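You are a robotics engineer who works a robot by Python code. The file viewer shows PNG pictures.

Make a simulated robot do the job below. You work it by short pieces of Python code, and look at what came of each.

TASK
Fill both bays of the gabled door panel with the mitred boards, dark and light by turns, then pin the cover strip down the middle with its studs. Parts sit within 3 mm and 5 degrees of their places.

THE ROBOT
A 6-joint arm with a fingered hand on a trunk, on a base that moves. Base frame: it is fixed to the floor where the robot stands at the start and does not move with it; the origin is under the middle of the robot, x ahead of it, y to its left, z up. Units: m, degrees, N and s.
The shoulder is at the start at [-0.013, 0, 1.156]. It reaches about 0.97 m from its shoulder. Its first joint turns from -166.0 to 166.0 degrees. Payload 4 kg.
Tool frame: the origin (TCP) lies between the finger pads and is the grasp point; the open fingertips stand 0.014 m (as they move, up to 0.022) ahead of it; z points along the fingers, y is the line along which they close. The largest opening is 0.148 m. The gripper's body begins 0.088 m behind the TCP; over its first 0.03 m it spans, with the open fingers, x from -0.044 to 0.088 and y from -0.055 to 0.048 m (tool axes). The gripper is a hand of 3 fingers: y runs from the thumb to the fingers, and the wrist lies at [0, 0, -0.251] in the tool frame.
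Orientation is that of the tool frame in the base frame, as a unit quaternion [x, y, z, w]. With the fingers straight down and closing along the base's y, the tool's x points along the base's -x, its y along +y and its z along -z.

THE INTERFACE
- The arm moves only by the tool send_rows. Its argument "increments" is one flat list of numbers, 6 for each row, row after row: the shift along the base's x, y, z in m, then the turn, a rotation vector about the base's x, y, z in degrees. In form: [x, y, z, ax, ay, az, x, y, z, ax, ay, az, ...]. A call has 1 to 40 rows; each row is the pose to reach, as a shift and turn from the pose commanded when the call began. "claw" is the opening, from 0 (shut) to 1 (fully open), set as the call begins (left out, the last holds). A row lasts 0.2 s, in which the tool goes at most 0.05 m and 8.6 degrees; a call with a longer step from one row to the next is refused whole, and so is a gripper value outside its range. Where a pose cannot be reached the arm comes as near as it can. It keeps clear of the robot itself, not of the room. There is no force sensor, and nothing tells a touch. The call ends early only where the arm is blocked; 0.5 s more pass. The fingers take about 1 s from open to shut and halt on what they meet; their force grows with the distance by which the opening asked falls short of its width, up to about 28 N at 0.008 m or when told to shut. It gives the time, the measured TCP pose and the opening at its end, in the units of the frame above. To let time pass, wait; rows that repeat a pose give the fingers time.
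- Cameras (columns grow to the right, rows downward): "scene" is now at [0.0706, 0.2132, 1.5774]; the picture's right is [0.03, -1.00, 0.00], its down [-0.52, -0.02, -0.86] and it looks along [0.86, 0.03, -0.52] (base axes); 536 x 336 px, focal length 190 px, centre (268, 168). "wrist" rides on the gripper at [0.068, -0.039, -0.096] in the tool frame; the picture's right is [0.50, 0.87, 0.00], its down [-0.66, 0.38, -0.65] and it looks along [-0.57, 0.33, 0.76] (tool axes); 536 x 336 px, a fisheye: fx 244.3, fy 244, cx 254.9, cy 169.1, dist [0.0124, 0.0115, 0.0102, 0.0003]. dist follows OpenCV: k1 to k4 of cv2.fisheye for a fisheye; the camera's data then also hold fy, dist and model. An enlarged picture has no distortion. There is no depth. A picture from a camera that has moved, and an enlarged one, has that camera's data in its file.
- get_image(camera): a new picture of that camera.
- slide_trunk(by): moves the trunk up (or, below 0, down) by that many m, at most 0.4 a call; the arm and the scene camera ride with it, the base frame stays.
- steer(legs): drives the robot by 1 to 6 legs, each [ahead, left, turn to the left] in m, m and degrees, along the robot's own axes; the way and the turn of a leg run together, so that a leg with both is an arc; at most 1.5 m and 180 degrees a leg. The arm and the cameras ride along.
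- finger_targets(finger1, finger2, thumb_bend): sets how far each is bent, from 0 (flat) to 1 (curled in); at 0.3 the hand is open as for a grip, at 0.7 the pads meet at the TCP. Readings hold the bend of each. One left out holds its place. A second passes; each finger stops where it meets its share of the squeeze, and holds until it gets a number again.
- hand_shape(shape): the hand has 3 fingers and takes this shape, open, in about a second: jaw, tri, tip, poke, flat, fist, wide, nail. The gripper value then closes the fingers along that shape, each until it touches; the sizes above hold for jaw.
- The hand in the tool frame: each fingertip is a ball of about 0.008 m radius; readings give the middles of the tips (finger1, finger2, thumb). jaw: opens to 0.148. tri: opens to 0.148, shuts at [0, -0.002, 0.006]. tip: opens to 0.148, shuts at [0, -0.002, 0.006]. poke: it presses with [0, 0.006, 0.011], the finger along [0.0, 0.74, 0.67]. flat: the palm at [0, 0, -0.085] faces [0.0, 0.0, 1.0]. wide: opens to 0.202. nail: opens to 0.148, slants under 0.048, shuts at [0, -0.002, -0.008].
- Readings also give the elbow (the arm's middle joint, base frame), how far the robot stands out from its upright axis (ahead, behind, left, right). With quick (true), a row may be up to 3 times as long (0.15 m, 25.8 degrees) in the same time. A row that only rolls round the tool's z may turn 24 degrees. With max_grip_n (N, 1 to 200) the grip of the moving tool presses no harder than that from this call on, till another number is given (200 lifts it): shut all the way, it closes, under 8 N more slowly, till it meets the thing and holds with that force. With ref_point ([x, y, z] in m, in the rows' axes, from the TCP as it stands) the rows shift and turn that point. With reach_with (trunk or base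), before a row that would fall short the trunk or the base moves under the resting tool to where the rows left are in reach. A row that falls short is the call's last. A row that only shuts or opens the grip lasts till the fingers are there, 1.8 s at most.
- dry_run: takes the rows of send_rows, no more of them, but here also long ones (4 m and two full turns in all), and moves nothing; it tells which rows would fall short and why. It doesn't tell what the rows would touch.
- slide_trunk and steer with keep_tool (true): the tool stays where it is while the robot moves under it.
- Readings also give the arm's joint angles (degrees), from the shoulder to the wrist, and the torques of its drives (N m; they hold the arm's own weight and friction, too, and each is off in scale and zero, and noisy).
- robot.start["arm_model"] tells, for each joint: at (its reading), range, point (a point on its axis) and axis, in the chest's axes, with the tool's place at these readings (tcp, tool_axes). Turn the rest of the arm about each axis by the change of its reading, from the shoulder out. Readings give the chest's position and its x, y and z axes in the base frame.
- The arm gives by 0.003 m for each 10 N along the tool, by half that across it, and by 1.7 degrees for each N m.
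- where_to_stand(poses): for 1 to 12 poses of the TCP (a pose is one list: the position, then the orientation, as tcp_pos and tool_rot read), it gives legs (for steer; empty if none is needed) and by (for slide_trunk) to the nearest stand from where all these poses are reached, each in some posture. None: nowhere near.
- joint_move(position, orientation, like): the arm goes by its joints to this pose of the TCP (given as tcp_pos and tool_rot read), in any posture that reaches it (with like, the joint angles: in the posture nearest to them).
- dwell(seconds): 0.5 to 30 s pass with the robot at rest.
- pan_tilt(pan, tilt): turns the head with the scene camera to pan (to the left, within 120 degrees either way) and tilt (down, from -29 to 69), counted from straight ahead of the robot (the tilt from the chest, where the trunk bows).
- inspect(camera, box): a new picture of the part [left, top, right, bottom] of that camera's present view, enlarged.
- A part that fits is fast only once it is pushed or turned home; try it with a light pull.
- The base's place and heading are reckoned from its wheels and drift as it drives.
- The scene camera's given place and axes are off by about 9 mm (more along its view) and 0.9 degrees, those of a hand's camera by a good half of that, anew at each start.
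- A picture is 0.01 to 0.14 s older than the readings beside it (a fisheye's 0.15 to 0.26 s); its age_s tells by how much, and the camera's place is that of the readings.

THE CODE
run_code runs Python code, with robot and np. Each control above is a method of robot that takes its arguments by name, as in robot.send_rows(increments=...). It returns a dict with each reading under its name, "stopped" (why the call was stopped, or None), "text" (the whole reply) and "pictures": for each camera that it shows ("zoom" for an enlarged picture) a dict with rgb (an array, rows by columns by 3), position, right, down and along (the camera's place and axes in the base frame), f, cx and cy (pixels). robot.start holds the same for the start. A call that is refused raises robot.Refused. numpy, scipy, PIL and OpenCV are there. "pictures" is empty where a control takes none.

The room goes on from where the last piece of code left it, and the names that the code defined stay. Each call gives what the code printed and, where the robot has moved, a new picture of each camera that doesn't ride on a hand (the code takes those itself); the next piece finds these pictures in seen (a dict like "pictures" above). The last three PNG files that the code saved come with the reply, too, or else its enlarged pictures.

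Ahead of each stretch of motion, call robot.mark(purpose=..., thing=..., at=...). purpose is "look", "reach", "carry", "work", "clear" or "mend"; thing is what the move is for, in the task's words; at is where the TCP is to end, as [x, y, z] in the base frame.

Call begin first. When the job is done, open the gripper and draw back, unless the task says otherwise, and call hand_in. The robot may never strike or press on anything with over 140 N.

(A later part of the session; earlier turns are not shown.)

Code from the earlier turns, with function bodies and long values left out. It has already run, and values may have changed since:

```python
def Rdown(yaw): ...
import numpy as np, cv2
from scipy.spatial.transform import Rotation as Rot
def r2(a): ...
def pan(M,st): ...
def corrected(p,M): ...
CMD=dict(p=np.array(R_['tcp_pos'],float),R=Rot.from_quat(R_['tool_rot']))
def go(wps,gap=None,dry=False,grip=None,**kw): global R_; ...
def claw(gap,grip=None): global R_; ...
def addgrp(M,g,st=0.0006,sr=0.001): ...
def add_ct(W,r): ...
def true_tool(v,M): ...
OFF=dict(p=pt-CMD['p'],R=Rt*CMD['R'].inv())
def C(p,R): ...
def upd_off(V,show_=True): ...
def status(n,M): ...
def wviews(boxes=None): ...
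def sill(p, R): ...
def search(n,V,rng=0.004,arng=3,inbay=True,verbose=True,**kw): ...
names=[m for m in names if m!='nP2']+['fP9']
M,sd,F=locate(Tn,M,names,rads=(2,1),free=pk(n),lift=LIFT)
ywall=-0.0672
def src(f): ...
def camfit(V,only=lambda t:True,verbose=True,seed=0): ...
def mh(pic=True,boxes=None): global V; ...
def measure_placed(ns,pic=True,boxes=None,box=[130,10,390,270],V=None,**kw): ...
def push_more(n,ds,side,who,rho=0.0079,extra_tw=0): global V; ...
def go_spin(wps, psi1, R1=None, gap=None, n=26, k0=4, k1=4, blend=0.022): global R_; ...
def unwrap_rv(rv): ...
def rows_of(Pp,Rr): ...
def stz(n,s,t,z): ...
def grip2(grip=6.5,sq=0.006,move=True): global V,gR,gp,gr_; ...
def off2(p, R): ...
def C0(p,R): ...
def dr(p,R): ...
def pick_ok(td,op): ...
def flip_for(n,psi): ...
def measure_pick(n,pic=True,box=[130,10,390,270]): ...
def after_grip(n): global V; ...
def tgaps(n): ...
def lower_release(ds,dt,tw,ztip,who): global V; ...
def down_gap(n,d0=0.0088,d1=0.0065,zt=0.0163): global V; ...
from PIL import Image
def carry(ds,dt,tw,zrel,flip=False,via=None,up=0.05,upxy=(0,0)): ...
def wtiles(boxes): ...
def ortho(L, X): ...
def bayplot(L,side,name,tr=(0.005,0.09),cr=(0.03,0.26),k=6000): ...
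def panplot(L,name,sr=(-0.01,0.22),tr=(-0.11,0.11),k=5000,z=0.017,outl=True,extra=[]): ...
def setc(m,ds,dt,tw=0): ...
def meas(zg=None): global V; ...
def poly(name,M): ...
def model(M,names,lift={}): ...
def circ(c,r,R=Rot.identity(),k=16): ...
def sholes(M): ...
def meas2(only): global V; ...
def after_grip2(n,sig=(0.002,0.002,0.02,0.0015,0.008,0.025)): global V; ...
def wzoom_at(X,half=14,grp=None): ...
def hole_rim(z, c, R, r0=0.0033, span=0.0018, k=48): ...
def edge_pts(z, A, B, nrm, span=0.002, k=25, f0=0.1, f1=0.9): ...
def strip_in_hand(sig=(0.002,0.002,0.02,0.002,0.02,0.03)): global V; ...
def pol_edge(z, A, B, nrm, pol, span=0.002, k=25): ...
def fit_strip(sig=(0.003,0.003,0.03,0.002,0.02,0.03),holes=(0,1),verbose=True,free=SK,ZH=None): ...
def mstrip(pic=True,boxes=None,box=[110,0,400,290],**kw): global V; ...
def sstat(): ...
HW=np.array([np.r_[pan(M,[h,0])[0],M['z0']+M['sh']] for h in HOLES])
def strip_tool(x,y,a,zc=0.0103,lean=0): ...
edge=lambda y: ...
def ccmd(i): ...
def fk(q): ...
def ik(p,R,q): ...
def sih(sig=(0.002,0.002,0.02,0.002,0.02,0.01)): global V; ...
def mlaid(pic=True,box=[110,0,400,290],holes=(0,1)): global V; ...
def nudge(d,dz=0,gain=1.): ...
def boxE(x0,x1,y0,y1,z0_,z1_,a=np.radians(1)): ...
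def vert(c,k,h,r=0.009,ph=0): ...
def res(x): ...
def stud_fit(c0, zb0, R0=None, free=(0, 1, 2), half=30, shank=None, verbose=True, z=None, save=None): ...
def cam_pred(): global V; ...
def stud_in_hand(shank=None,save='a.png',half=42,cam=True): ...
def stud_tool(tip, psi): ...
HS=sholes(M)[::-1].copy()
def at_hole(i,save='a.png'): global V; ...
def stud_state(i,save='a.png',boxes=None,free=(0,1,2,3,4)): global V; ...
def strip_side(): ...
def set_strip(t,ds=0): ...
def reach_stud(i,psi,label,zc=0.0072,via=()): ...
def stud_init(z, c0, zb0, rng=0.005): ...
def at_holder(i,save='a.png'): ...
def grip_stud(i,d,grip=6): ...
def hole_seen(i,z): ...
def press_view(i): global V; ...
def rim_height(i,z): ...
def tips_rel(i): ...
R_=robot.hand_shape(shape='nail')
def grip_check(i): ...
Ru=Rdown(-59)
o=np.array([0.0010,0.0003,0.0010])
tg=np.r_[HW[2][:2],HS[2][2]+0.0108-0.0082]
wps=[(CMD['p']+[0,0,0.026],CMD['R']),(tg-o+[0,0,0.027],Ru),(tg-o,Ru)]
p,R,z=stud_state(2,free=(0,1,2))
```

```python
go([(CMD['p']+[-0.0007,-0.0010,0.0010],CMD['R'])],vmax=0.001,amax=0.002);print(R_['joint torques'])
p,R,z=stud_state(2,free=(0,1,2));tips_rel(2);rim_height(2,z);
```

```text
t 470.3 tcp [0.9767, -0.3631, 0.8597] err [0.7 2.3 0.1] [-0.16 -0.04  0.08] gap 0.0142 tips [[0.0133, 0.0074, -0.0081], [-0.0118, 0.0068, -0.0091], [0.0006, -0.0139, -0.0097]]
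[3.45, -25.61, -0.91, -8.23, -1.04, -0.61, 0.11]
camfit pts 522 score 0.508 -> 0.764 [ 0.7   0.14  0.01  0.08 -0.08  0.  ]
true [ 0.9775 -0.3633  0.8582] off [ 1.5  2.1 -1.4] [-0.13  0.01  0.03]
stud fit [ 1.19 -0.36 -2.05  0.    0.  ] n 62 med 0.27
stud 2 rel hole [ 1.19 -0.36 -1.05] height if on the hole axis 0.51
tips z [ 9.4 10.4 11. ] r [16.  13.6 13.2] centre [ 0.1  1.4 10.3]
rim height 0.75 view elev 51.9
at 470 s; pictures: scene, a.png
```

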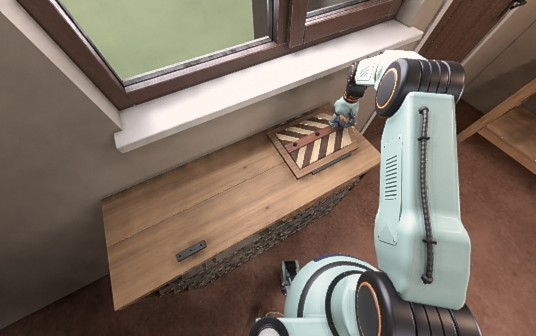

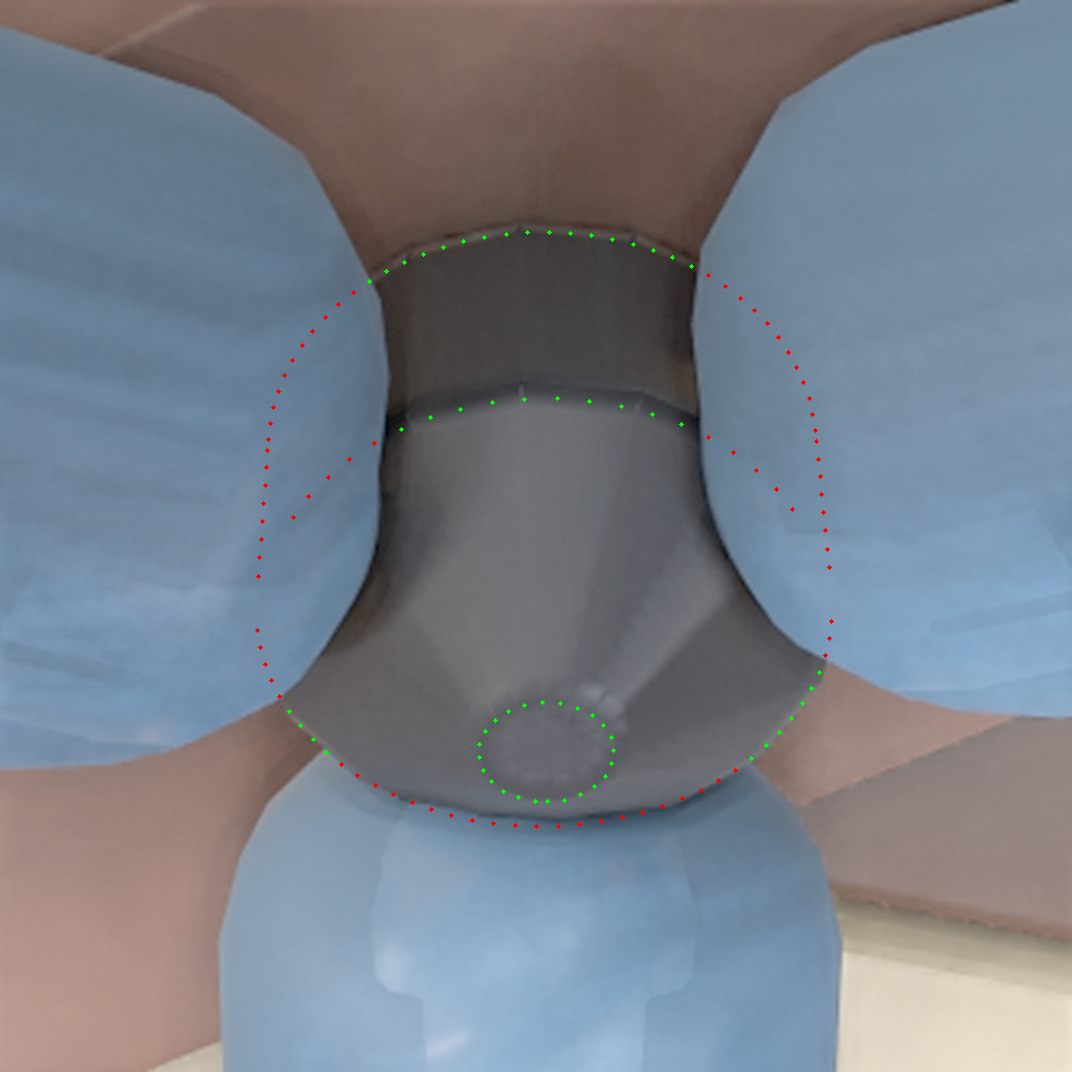

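```python
go([(CMD['p']+[0.0015,0.0029,0.0],CMD['R'])],vmax=0.001,amax=0.002);print(R_['joint torques'])
p,R,z=stud_state(2,free=(0,1,2));tips_rel(2);rim_height(2,z);
```

```text
t 471.2 tcp [0.9769, -0.3626, 0.8602] err [-0.6 -0.1  0.6] [-0.31 -0.09  0.08] gap 0.0139 tips [[0.0133, 0.0074, -0.0081], [-0.0122, 0.0066, -0.008], [-0.0001, -0.0129, -0.0088]]
[-0.89, -26.37, -1.52, -7.64, -0.02, -0.16, 0.18]
camfit pts 510 score 0.335 -> 0.752 [-1.63 -1.11 -1.05  0.13 -0.06 -0.04]
true [ 0.9771 -0.3631  0.8587] off [-0.4 -0.6 -0.9] [-0.11 -0.1  -0.07]
stud fit [ 0.22  0.15 -1.14  0.    0.  ] n 62 med 0.48
stud 2 rel hole [ 0.22  0.15 -0.14] height if on the hole axis 0.02
tips z [ 9.8  9.8 10.6] r [16.3 13.3 12.4] centre [ 0.1  1.5 10.1]
rim height 0.3 view elev 51.8
at 471 s; pictures: scene, a.png
```

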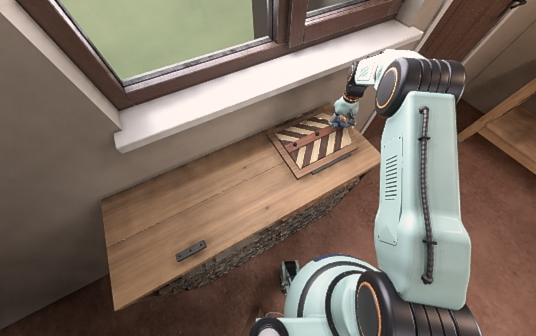

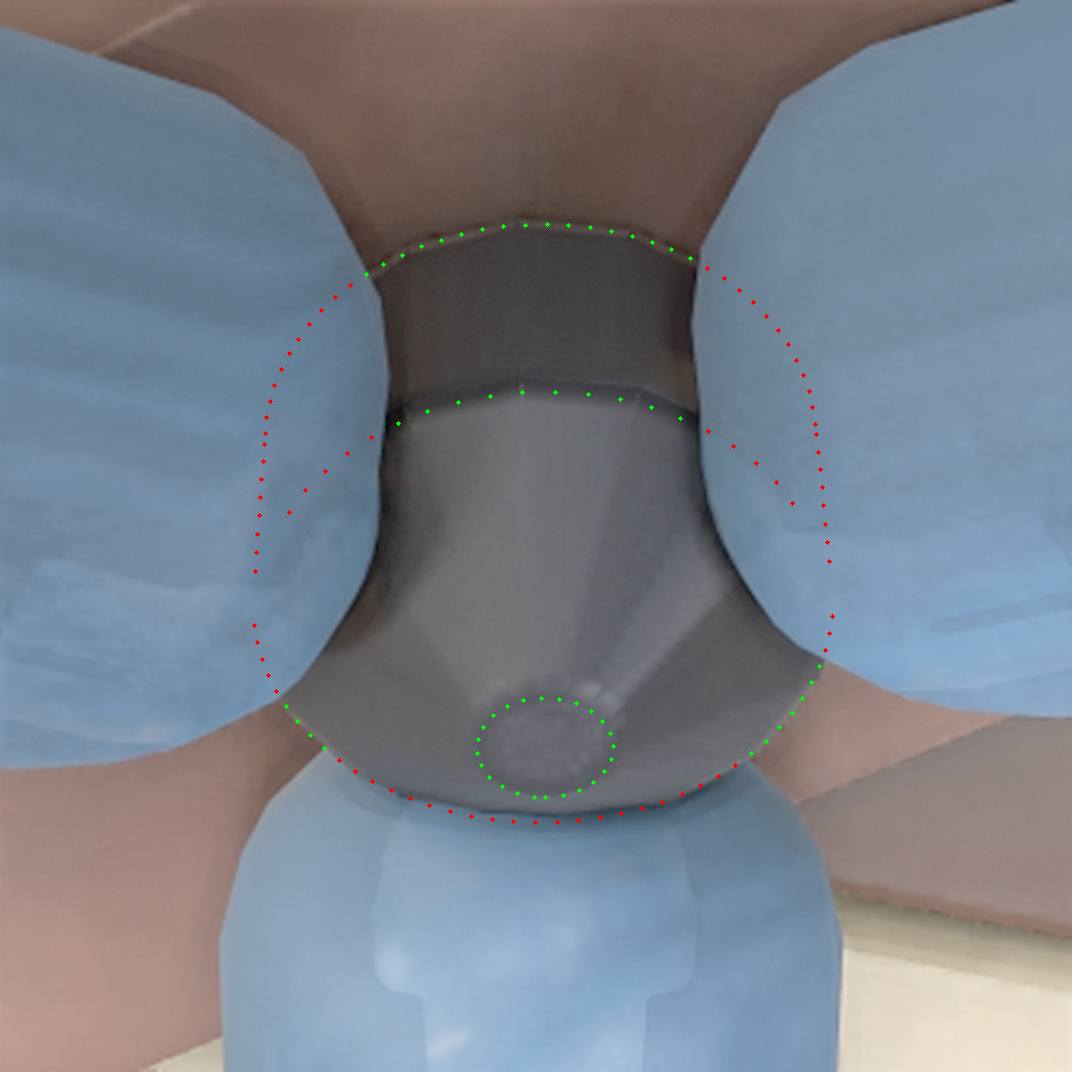

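```python
o=np.array([0.0009,0.0004,0.0014])
tg=np.r_[HW[0][:2]+[0,0.0008],HS[0][2]+0.0093-0.0077]
robot.mark(purpose="clear",thing="first stud",at=list(map(float,CMD['p'])))
claw(0.032,grip=200)
robot.mark(purpose="reach",thing="second stud at the foot, for a light pull",at=list(map(float,tg)))
go([(CMD['p']+[0,0,0.027],Ru),(tg-o+[0,0,0.029],Ru),(tg-o,Ru)],vmax=0.03,amax=0.01,blend=0.008);print(R_['joint torques'])
OFF['p']=o;OFF['R']=Rot.identity()
p,R,z=stud_state(0);tips_rel(0);rim_height(0,z);
```

```text
t 472.3 tcp [0.9776, -0.3614, 0.861] err [0.1 1.1 1.4] [-0.21 -0.14  0.08] gap 0.031 tips [[0.0208, 0.0118, -0.0087], [-0.0208, 0.0118, -0.0082], [-0.0002, -0.0243, -0.0078]]
t 475.3 tcp [0.9725, -0.132, 0.8591] err [0.3 1.2 2. ] [-0.21 -0.14  0.08] gap 0.031 tips [[0.0208, 0.0118, -0.0087], [-0.0208, 0.0118, -0.0082], [-0.0002, -0.0243, -0.0078]]
[-0.69, -19.69, -1.46, -5.2, -0.08, 0.12, 0.07]
camfit pts 790 score 0.596 -> 0.702 [-0.21 -0.45  0.84  0.2   0.03  0.02]
true [ 0.9729 -0.1328  0.8586] off [0.7 0.4 1.5] [-0.03 -0.06 -0.  ]
stud fit [-0.54  0.14 -0.27  0.49  0.61] n 140 med 0.37
stud 0 rel hole [-0.54  0.14  0.73] height if on the hole axis 0.04
tips z [10.3  9.9  9.4] r [24.8 23.3 24.1] centre [-0.4  0.7  9.9]
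rim height -0.35 view elev 51.8
at 475 s; pictures: scene, a.png
```

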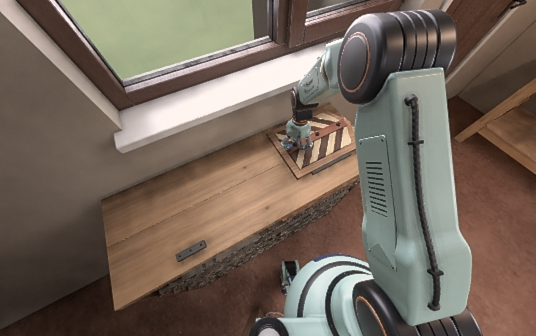

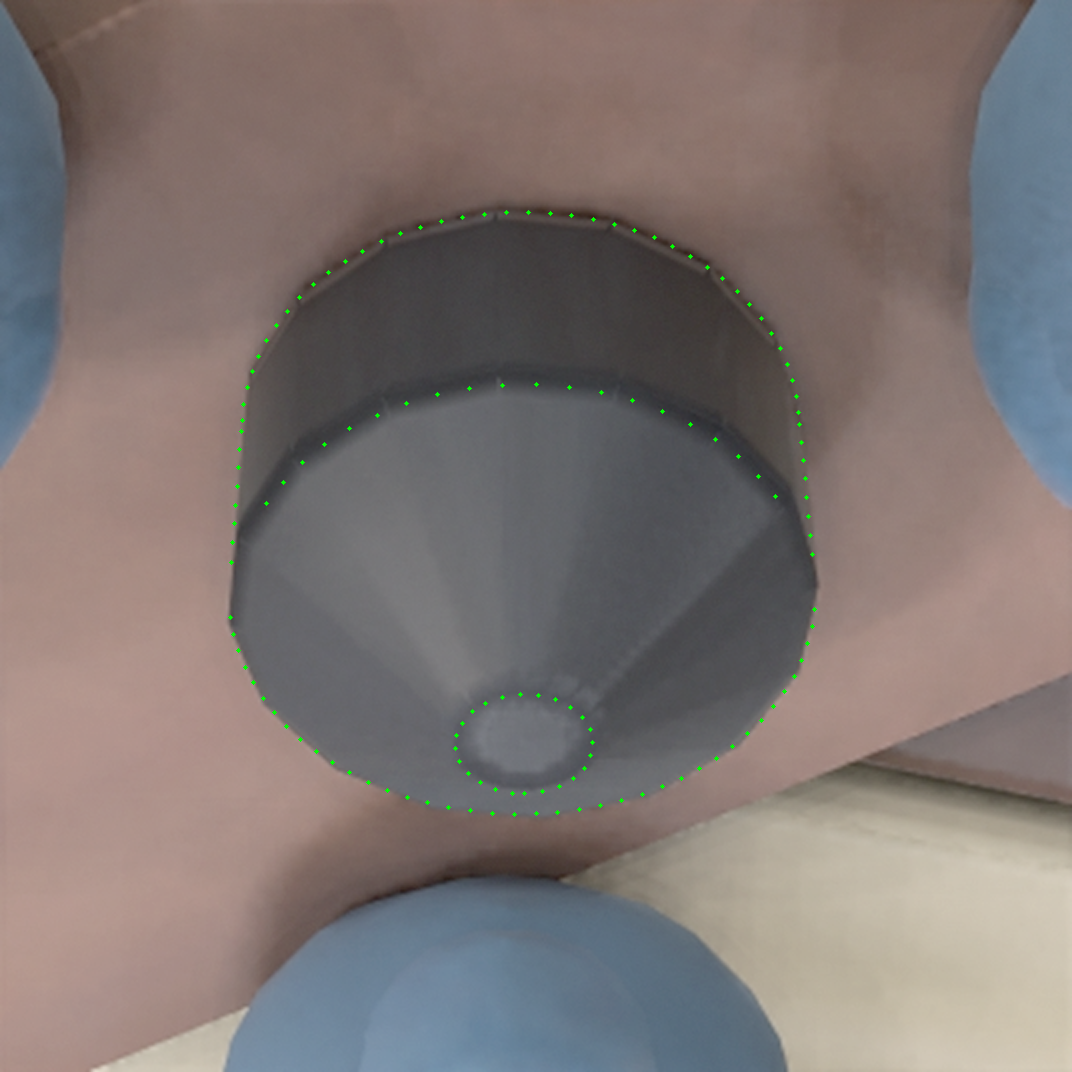

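```python
robot.mark(purpose="work",thing="light pull on the second stud",at=list(map(float,HS[0]+[0,0,0.003])))
go([(CMD['p']+[0.0002,0,-0.0014],CMD['R'])],gap=0.0,grip=10,vmax=0.003,amax=0.004)
claw(0.0,grip=10);print(R_['joint torques'])
go([(CMD['p']+[0,0,0.0040],CMD['R'])],vmax=0.002,amax=0.002);print(R_['joint torques'])
p,R,z=stud_state(0,free=(0,1,2));tips_rel(0);rim_height(0,z);
```

```text
t 476.8 tcp [0.9734, -0.1318, 0.8581] err [1.  1.4 2.4] [-0.21 -0.14  0.08] gap 0.0143 tips [[0.012, 0.0068, -0.0072], [-0.0129, 0.0073, -0.0102], [-0.0008, -0.0144, -0.0099]]
t 477.1 tcp [0.9734, -0.1318, 0.8582] err [1.  1.4 2.5] [-0.21 -0.14  0.08] gap 0.0142 tips [[0.012, 0.0068, -0.0072], [-0.0129, 0.0073, -0.0102], [-0.0008, -0.0144, -0.0099]]
[0.0, -20.27, -1.3, -4.91, -0.22, 0.25, 0.07]
t 478.3 tcp [0.9735, -0.1319, 0.8592] err [ 1.1  1.3 -0.5] [-0.31 -0.09  0.08] gap 0.0133 tips [[0.012, 0.0068, -0.0072], [-0.0115, 0.0064, -0.0082], [0.0001, -0.015, -0.0079]]
[-0.25, -22.95, -1.2, -6.7, -0.3, 0.11, 0.19]
camfit pts 765 score 0.306 -> 0.716 [-0.93 -0.09 -0.58  0.19  0.04  0.01]
true [ 0.9729 -0.1321  0.859 ] off [ 0.5  1.1 -0.7] [ 0.01 -0.05  0.07]
stud fit [-0.21  0.06 -0.63  0.    0.  ] n 63 med 0.34
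stud 0 rel hole [-0.21  0.06  0.37] height if on the hole axis 0.1
tips z [ 9.3 10.3 10. ] r [15.3 12.3 14.4] centre [-0.8  1.4  9.9]
rim height 0.45 view elev 51.9
at 478 s; pictures: scene, a.png
```

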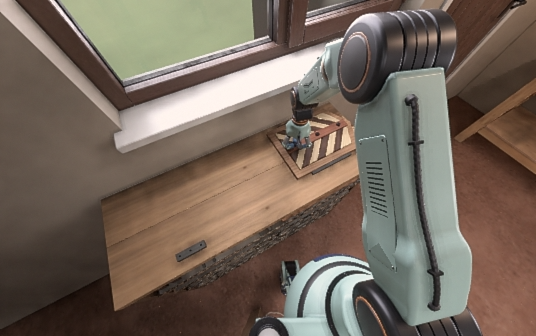

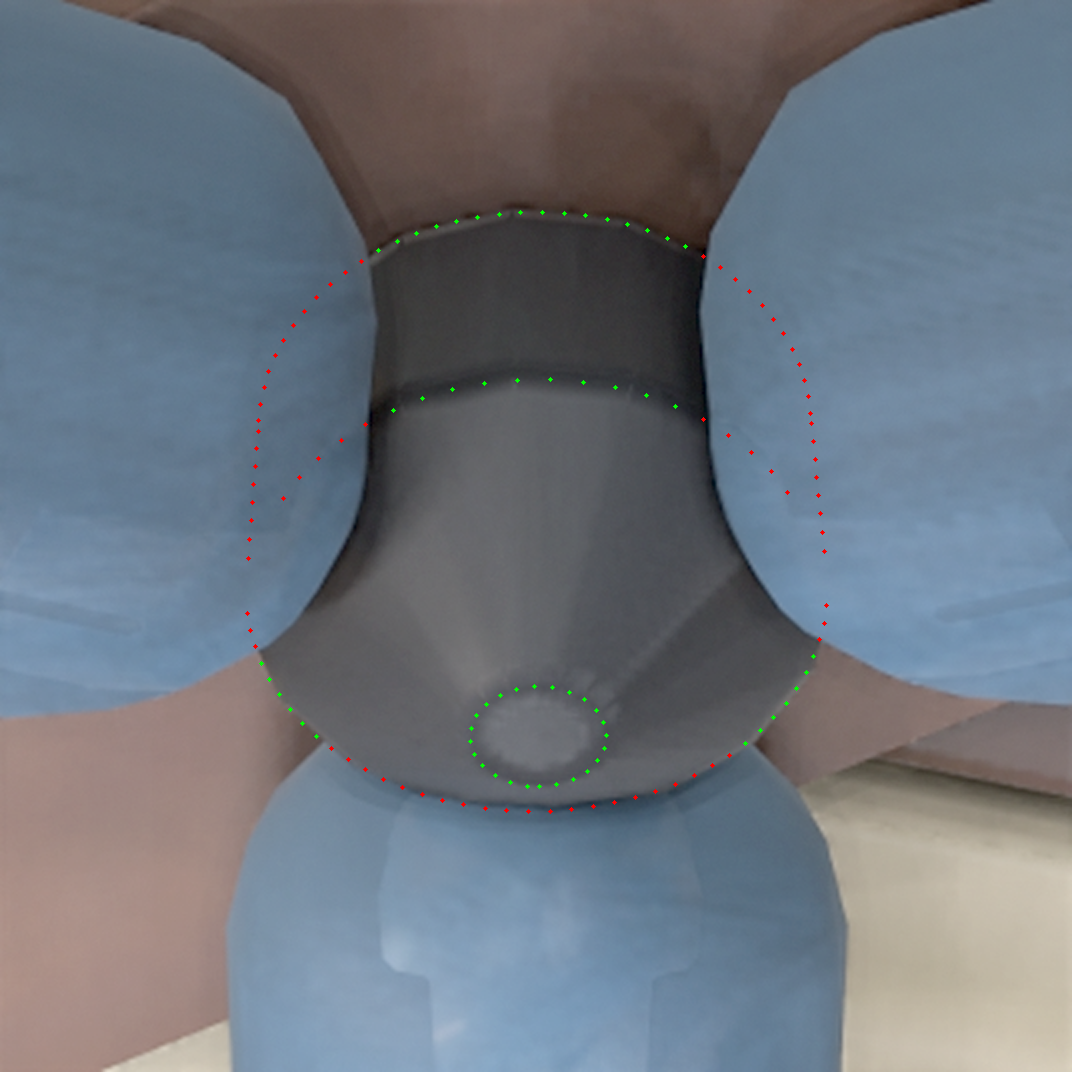

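```python
end=np.array([0.85,-0.17,1.0])
robot.mark(purpose="clear",thing="door panel",at=list(map(float,end)))
claw(0.034,grip=200)
go([(CMD['p']+[0,0,0.04],Ru)],vmax=0.02,amax=0.014)
go([(CMD['p']+[-0.02,-0.005,0.04],Ru),(end,Ru)],gap=0.148,vmax=0.035,amax=0.014,blend=0.02)
W=robot.get_image(camera='wrist')['pictures']['wrist'];Image.fromarray(W['rgb']).resize((1608,1008),Image.BICUBIC).save('a.png')
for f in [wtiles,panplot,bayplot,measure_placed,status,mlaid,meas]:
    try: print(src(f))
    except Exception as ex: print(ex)
```

```text
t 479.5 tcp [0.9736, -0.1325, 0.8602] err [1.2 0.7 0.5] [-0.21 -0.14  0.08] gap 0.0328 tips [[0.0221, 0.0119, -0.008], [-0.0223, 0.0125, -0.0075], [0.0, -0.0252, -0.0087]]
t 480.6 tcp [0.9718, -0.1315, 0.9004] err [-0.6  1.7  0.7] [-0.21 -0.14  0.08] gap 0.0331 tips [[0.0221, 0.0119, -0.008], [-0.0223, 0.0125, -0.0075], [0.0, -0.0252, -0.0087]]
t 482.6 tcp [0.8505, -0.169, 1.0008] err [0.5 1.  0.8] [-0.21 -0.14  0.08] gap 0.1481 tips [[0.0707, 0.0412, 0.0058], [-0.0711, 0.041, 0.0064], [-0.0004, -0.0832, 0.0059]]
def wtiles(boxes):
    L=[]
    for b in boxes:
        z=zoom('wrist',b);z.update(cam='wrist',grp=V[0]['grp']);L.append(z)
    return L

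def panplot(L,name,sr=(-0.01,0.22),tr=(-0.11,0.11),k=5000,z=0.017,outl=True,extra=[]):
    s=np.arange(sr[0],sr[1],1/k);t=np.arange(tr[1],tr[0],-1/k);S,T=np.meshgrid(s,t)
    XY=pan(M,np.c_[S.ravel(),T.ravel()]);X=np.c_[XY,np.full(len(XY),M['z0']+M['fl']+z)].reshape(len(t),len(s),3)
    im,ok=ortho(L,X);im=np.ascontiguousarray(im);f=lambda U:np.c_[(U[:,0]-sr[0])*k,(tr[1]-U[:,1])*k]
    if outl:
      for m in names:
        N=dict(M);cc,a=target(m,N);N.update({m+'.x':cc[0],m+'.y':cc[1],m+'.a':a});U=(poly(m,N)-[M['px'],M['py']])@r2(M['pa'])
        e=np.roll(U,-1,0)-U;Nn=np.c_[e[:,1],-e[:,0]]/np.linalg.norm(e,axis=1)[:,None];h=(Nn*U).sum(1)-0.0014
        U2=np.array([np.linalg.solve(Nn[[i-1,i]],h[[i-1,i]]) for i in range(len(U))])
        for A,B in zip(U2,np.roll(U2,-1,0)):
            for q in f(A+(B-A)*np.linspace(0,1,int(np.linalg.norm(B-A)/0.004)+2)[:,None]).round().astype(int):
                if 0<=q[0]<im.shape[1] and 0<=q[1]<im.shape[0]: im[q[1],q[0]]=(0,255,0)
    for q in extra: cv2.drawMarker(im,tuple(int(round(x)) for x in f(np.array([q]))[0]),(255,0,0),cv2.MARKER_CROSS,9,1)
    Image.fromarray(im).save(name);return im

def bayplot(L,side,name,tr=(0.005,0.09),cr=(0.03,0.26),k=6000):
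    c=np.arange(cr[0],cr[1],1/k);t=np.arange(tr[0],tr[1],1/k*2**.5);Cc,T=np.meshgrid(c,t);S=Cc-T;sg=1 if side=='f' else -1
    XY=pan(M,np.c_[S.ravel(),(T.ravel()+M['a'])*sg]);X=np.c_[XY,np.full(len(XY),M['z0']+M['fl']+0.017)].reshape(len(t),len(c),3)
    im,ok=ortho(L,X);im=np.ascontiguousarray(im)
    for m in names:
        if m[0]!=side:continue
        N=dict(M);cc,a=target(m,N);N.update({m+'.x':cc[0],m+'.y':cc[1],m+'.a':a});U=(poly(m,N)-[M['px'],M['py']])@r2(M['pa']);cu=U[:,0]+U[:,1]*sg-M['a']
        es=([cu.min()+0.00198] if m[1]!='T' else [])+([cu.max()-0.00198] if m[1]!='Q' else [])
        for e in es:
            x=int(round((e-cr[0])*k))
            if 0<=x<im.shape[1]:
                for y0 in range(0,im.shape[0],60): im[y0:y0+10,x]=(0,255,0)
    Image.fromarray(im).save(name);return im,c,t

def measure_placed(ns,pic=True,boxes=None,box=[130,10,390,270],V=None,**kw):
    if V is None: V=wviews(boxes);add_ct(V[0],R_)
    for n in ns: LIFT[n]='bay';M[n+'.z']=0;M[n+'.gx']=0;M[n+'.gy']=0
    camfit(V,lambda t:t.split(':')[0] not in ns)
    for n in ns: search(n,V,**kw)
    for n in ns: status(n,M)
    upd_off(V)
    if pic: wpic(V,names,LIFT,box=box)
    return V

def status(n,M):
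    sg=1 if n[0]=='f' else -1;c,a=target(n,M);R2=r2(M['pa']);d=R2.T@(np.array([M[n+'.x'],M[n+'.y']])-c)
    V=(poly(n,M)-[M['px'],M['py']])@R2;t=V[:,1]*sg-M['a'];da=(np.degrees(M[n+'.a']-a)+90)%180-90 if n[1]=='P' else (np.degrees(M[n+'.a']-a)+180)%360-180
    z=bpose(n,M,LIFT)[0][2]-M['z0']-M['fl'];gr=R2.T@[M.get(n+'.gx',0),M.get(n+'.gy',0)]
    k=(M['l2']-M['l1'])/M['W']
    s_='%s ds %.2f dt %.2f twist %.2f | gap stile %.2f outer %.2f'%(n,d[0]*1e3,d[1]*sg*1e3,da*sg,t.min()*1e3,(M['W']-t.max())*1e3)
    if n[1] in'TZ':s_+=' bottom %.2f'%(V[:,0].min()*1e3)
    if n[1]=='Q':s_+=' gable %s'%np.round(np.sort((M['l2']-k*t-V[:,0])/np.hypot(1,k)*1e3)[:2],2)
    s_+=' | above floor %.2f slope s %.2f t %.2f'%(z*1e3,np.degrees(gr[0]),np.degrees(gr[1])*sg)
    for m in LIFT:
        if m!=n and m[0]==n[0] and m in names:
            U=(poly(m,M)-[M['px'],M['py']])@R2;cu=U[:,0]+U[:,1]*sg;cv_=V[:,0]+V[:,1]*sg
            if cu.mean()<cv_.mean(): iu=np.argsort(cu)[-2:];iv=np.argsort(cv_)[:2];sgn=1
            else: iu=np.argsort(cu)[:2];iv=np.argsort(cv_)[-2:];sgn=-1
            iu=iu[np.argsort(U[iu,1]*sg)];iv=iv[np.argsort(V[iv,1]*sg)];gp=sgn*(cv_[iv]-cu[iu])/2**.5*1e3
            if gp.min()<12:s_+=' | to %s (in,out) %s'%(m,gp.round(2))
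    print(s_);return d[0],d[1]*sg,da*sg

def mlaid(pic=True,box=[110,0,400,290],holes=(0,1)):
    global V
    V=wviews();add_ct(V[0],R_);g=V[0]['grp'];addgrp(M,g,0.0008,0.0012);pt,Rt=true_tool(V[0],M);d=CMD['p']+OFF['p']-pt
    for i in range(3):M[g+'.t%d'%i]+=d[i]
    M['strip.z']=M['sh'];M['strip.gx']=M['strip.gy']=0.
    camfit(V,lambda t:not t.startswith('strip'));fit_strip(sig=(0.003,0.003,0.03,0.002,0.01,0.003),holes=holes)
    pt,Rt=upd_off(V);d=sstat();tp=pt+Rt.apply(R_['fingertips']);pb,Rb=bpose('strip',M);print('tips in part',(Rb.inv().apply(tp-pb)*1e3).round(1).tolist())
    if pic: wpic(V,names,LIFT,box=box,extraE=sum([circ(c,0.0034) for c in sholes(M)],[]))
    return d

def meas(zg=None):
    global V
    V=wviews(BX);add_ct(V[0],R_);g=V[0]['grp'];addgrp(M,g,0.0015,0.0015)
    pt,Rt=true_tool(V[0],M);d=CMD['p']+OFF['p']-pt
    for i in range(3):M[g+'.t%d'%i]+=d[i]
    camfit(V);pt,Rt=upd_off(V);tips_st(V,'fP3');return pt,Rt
at 483 s; pictures: scene, a.png
```

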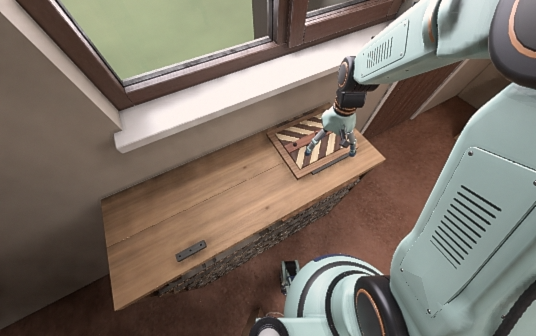

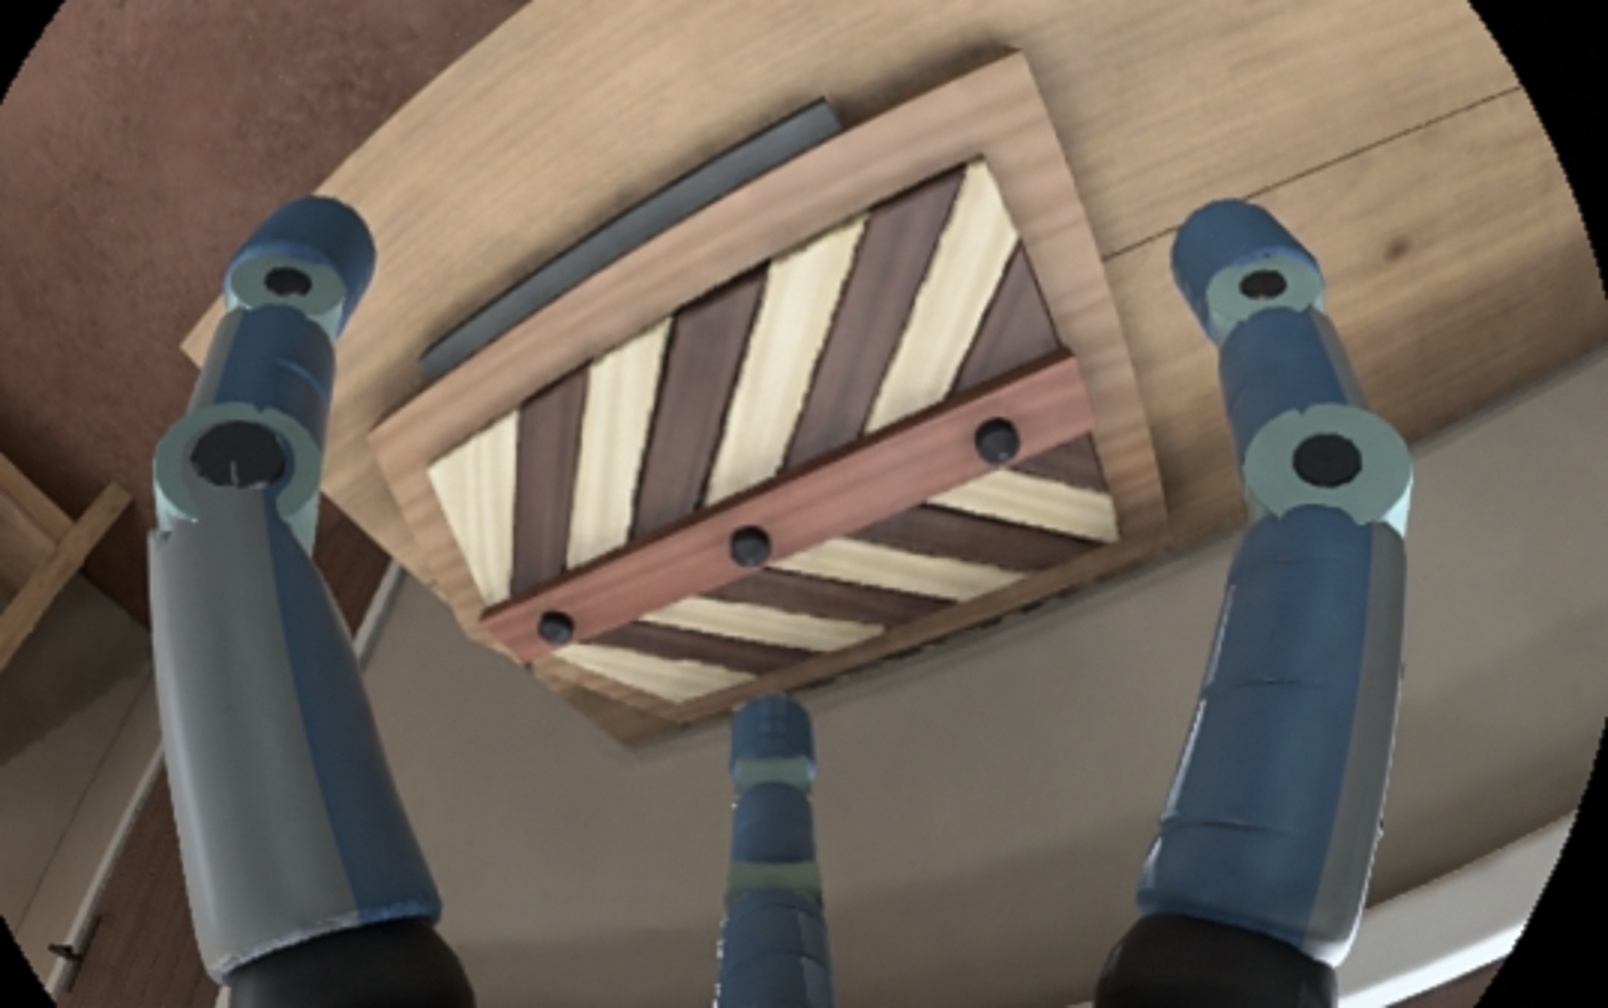

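```python
bx=[[110,100,210,200],[190,60,290,160],[270,10,370,110],[140,150,240,250],[220,130,320,230],[300,90,400,190],[150,90,250,190],[250,60,350,160]]
V=wviews(bx);add_ct(V[0],R_);g=V[0]['grp'];addgrp(M,g,0.0015,0.0015);pt,Rt=true_tool(V[0],M);d=CMD['p']+np.array([0.001,0.001,0.001])-pt
for k in range(3):M[g+'.t%d'%k]+=d[k]
camfit(V,lambda t:not t.startswith('strip'));upd_off(V)
panplot(V,'a.png',sr=(-0.035,0.35),tr=(-0.14,0.14),k=4000)
for n in names: status(n,M)
t=strip_side()
```

```text
camfit pts 993 score 0.701 -> 0.792 [ 0.27  0.13  1.05  0.05 -0.04 -0.15]
true [ 0.8508 -0.1684  1.0018] off [0.8 1.6 1.8] [-0.09 -0.16 -0.05]
fP1 ds 0.90 dt 0.50 twist 0.10 | gap stile 0.87 outer -0.13 | above floor -0.00 slope s 0.00 t 0.00 | to fZ0 (in,out) [2.23 2.  ] | to fP4 (in,out) [0.79 1.03]
fP3 ds 0.80 dt -0.00 twist 0.00 | gap stile 0.32 outer 0.32 | above floor -0.00 slope s 0.00 t 0.00 | to fP2 (in,out) [1.15 1.15] | to fP4 (in,out) [0.51 0.51]
fP5 ds 0.90 dt 0.30 twist 0.00 | gap stile 0.62 outer 0.02 | above floor -0.00 slope s 0.00 t 0.00 | to fQ0 (in,out) [-0.17 -0.17] | to fP2 (in,out) [1. 1.]
fP2 ds 0.90 dt 0.20 twist 0.00 | gap stile 0.52 outer 0.12 | above floor -0.00 slope s 0.00 t 0.00 | to fP5 (in,out) [1. 1.] | to fP3 (in,out) [1.15 1.15]
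fP4 ds 1.60 dt -0.20 twist 0.00 | gap stile 0.12 outer 0.52 | above floor -0.00 slope s 0.00 t 0.00 | to fP3 (in,out) [0.51 0.51] | to fP1 (in,out) [0.79 1.03]
nP1 ds 0.20 dt -0.40 twist 0.70 | gap stile 0.27 outer 1.07 | above floor -0.00 slope s 0.00 t -0.00 | to nP2 (in,out) [0.87 2.5 ] | to nP4 (in,out) [2.29 0.89]
nP3 ds -0.60 dt -0.30 twist 0.10 | gap stile 0.07 outer 0.67 | above floor -0.00 slope s 0.00 t -0.00 | to nZ0 (in,out) [1.44 1.21] | to nP4 (in,out) [0.53 0.53]
nP5 ds 0.19 dt -0.19 twist -0.17 | gap stile -0.07 outer 0.32 | above floor -0.00 slope s 0.00 t -0.00 | to nQ0 (in,out) [0.45 0.65] | to nP2 (in,out) [-0.01  0.39]
nP4 ds -1.00 dt -0.40 twist 0.10 | gap stile -0.03 outer 0.77 | above floor -0.00 slope s 0.00 t -0.00 | to nP3 (in,out) [0.53 0.53] | to nP1 (in,out) [2.29 0.89]
fT0 ds -0.80 dt 0.11 twist 0.00 | gap stile 0.44 outer 33.80 bottom -0.40 | above floor -0.00 slope s 0.00 t 0.00 | to fZ0 (in,out) [1.41 1.41]
nT0 ds -0.40 dt -0.30 twist -0.00 | gap stile 0.02 outer 34.21 bottom 0.00 | above floor -0.00 slope s 0.00 t -0.00 | to nZ0 (in,out) [0.59 0.59]
nZ0 ds -0.79 dt -0.70 twist -0.00 | gap stile -0.37 outer 1.02 bottom -0.39 | above floor -0.00 slope s 0.00 t -0.00 | to nT0 (in,out) [0.59 0.59] | to nP3 (in,out) [1.44 1.21]
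fZ0 ds 0.00 dt -0.30 twist 0.00 | gap stile 0.02 outer 0.62 bottom 0.40 | above floor -0.00 slope s 0.00 t 0.00 | to fT0 (in,out) [1.41 1.41] | to fP1 (in,out) [2.23 2.  ]
fQ0 ds -0.89 dt 0.53 twist 0.00 | gap stile 0.85 outer -0.21 gable [0.15 1.79] | above floor -0.00 slope s 0.00 t 0.00 | to fP5 (in,out) [-0.17 -0.17]
nQ0 ds -0.45 dt -0.04 twist -0.26 | gap stile 0.01 outer 0.15 gable [0.41 1.58] | above floor -0.00 slope s 0.00 t -0.00 | to nP5 (in,out) [0.45 0.65]
nP2 ds 1.20 dt -0.10 twist -0.00 | gap stile 0.22 outer 0.42 | above floor -0.00 slope s 0.00 t -0.00 | to nP5 (in,out) [-0.01  0.39] | to nP1 (in,out) [0.87 2.5 ]
Traceback (most recent call last):
  File "code306", line 7, in <module>
    t=strip_side()
  File "code256", line 22, in strip_side
    P_=np.array(P_);s=least_squares(lambda x:(P_[:,1]-x[0]-x[1]*(P_[:,0]-HOLES[1])-P_[:,2]*hw)/0.00015,[0,0],loss='cauchy',x_scale=[1e-3,1e-2])
                      ~~~~~~~~~~~~~^^^^^^^^^^^^^^^^^^^^^^^^^^^^^^^^^^^^^^^^^^^^^^^^^^^^^^^^^^^^^^^^^^^^^^^^^^^^^^^^^^^^^^^^^^^^^^^^^^^^^^^^^^^^
  File "code256", line 22, in <lambda>
    P_=np.array(P_);s=least_squares(lambda x:(P_[:,1]-x[0]-x[1]*(P_[:,0]-HOLES[1])-P_[:,2]*hw)/0.00015,[0,0],loss='cauchy',x_scale=[1e-3,1e-2])
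                                              ~~^^^^^
IndexError: too many indices for array: array is 1-dimensional, but 2 were indexed
at 483 s; pictures: a.png
```

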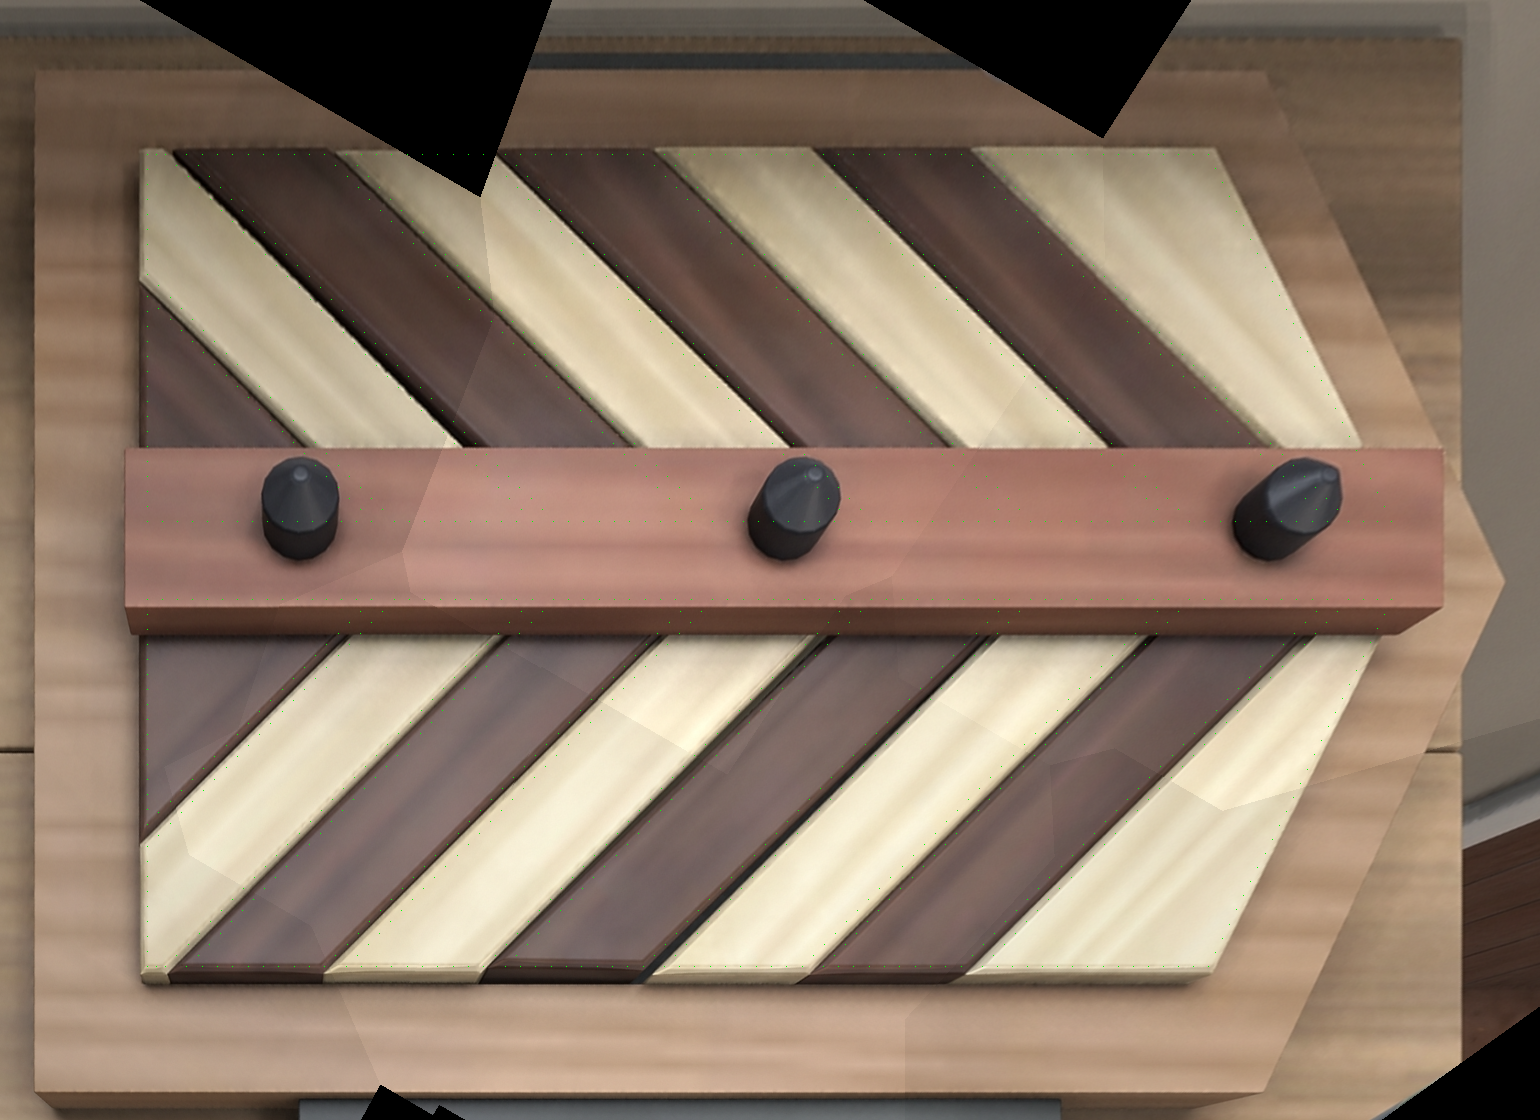

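```python
Mfin=dict(M)
im1,_,_=bayplot(V,'f','a.png',tr=(0.02,0.09),cr=(0.03,0.34),k=5000);im2,_,_=bayplot(V,'n','b.png',tr=(0.02,0.09),cr=(0.03,0.34),k=5000)
Image.fromarray(np.vstack([im1,np.zeros((10,im1.shape[1],3),np.uint8),im2])).save('a.png')
import os
if os.path.exists('b.png'): os.remove('b.png')
for n in names:
    try:
        search(n,V)
    except Exception as ex: print(n,ex)
import io,contextlib
for n in names:
    with contextlib.redirect_stdout(io.StringIO()): d=status(n,M)
    print(n,'ds %.1f dt %.1f twist %.1f'%(d[0]*1e3,d[1]*1e3,d[2]))
```

```text
search fP1 score 0.59 bg 0.15 [ 0.3 -2.2  0. ]
search fP3 score 0.69 bg 0.15 [ 0.6 -0.6  0.3]
search fP5 score 0.73 bg 0.16 [ 0.3 -1.5  0. ]
search fP2 score 0.74 bg 0.15 [ 0.3 -1.8  0. ]
search fP4 score 0.65 bg 0.16 [0.9 0.  0.3]
search nP1 score 0.65 bg 0.14 [ 0.6 -0.6  0. ]
search nP3 score 0.69 bg 0.13 [0.3 0.6 0. ]
search nP5 score 0.57 bg 0.14 [ 0.  -1.5 -0.3]
search nP4 score 0.64 bg 0.14 [-0.6  1.2  0. ]
search fT0 score 0.62 bg 0.16 [1.2 0.  0. ]
search nT0 score 0.62 bg 0.15 [0. 0. 0.]
search nZ0 score 0.69 bg 0.14 [-0.3  0.   0. ]
search fZ0 score 1.0 bg 0.16 [ 0.9 -0.3  0. ]
search fQ0 score 0.47 bg 0.14 [-0.6 -3.1  0. ]
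search nQ0 score 0.49 bg 0.12 [ 0.6 -1.8 -0.6]
search nP2 score 0.75 bg 0.13 [ 0.  -0.3 -0.3]
fP1 ds 3.2 dt 0.8 twist 0.1
fP3 ds 1.4 dt 0.8 twist 0.3
fP5 ds 2.6 dt 0.6 twist 0.0
fP2 ds 2.6 dt 0.5 twist 0.0
fP4 ds 1.6 dt 0.7 twist 0.3
nP1 ds 0.8 dt -1.0 twist 0.9
nP3 ds -1.3 dt -0.5 twist 0.0
nP5 ds 1.9 dt -0.3 twist 0.1
nP4 ds -2.3 dt 0.4 twist 0.2
fT0 ds -0.8 dt 1.3 twist 0.0
nT0 ds -0.4 dt -0.2 twist -0.0
nZ0 ds -0.8 dt -0.6 twist -0.1
fZ0 ds 0.3 dt 0.6 twist 0.0
fQ0 ds 2.6 dt -0.5 twist 0.1
nQ0 ds 1.4 dt -0.4 twist 0.1
nP2 ds 1.8 dt -0.3 twist 0.3
at 483 s; pictures: a.png
```

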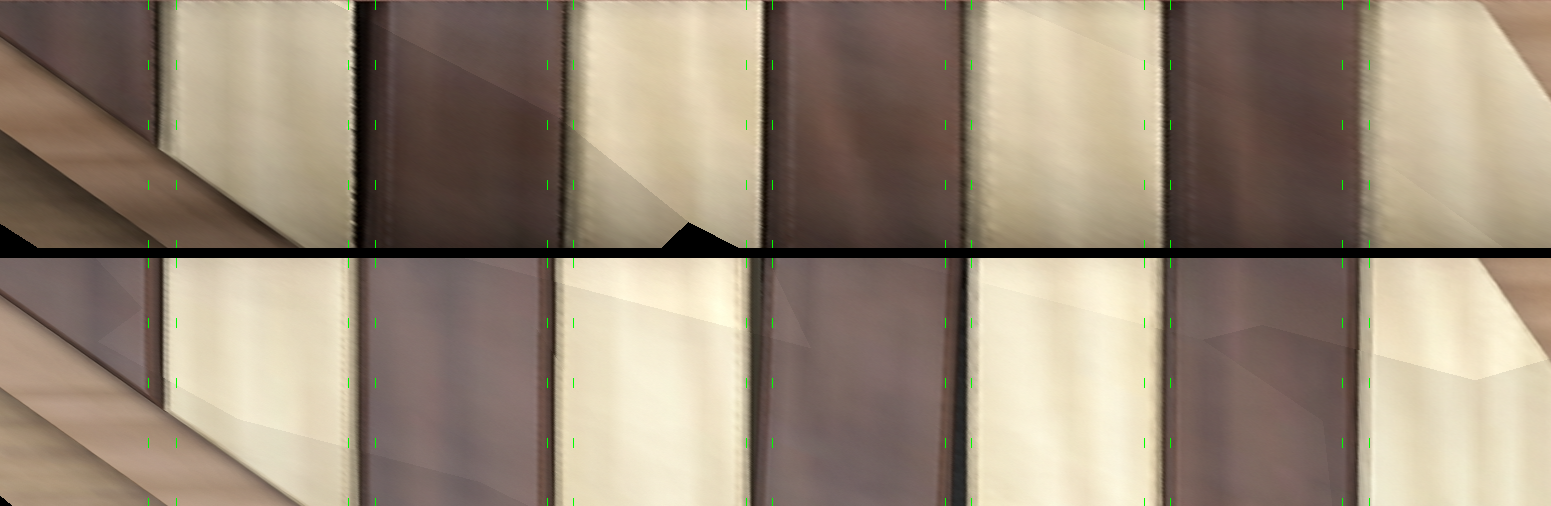

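```python
for k in list(M):
    if k in Mfin: M[k]=Mfin[k]
o,Rc=corrected(V[0],M);print('camera in panel',((o[:2]-[M['px'],M['py']])@r2(M['pa'])).round(3),round(o[2]-M['z0']-M['fl'],3))
print({k:round(M[k],5) for k in M if '.' not in k})
def boxfor(s,t,h=26):
    X=np.r_[pan(M,[s,t])[0],M['z0']+M['fl']+0.017];return wzoom_at(X,h)[0]
L=[boxfor(s,t) for s in (0.02,0.075,0.13,0.185,0.24,0.29) for t in (0.045,0.09)]
panplot(L,'a.png',sr=(-0.03,0.16),tr=(0.02,0.135),k=8000);panplot(L,'b.png',sr=(0.15,0.34),tr=(0.02,0.135),k=8000);
```

```text
camera in panel [ 0.037 -0.189] 0.266
{'z0': np.float64(0.82033), 'tb': np.float64(0.01563), 'w': np.float64(0.09439), 'p': np.float64(0.03845), 'c0': np.float64(0.0608), 'za': np.float64(0.06241), 'zb': np.float64(0.1009), 'zw': np.float64(0.1099), 'qi': np.float64(0.01363), 'qo': np.float64(0.06084), 'a': np.float64(0.00814), 'W': np.float64(0.09503), 'l1': np.float64(0.26911), 'l2': np.float64(0.31477), 'fw': np.float64(0.02811), 'fh': np.float64(0.01893), 'fl': np.float64(0.00987), 'sh': np.float64(0.02715), 'sl': 0.315, 'sw': np.float64(0.03811), 'st': np.float64(0.00944), 'bd': 0.378, 'bl': np.float64(1.09891), 'px': np.float64(0.9724), 'py': np.float64(-0.09363), 'pa': np.float64(-1.55328), 'bx': np.float64(0.74902), 'by': np.float64(-0.45891), 'ba': np.float64(0.01745)}
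at 483 s; pictures: a.png, b.png
```

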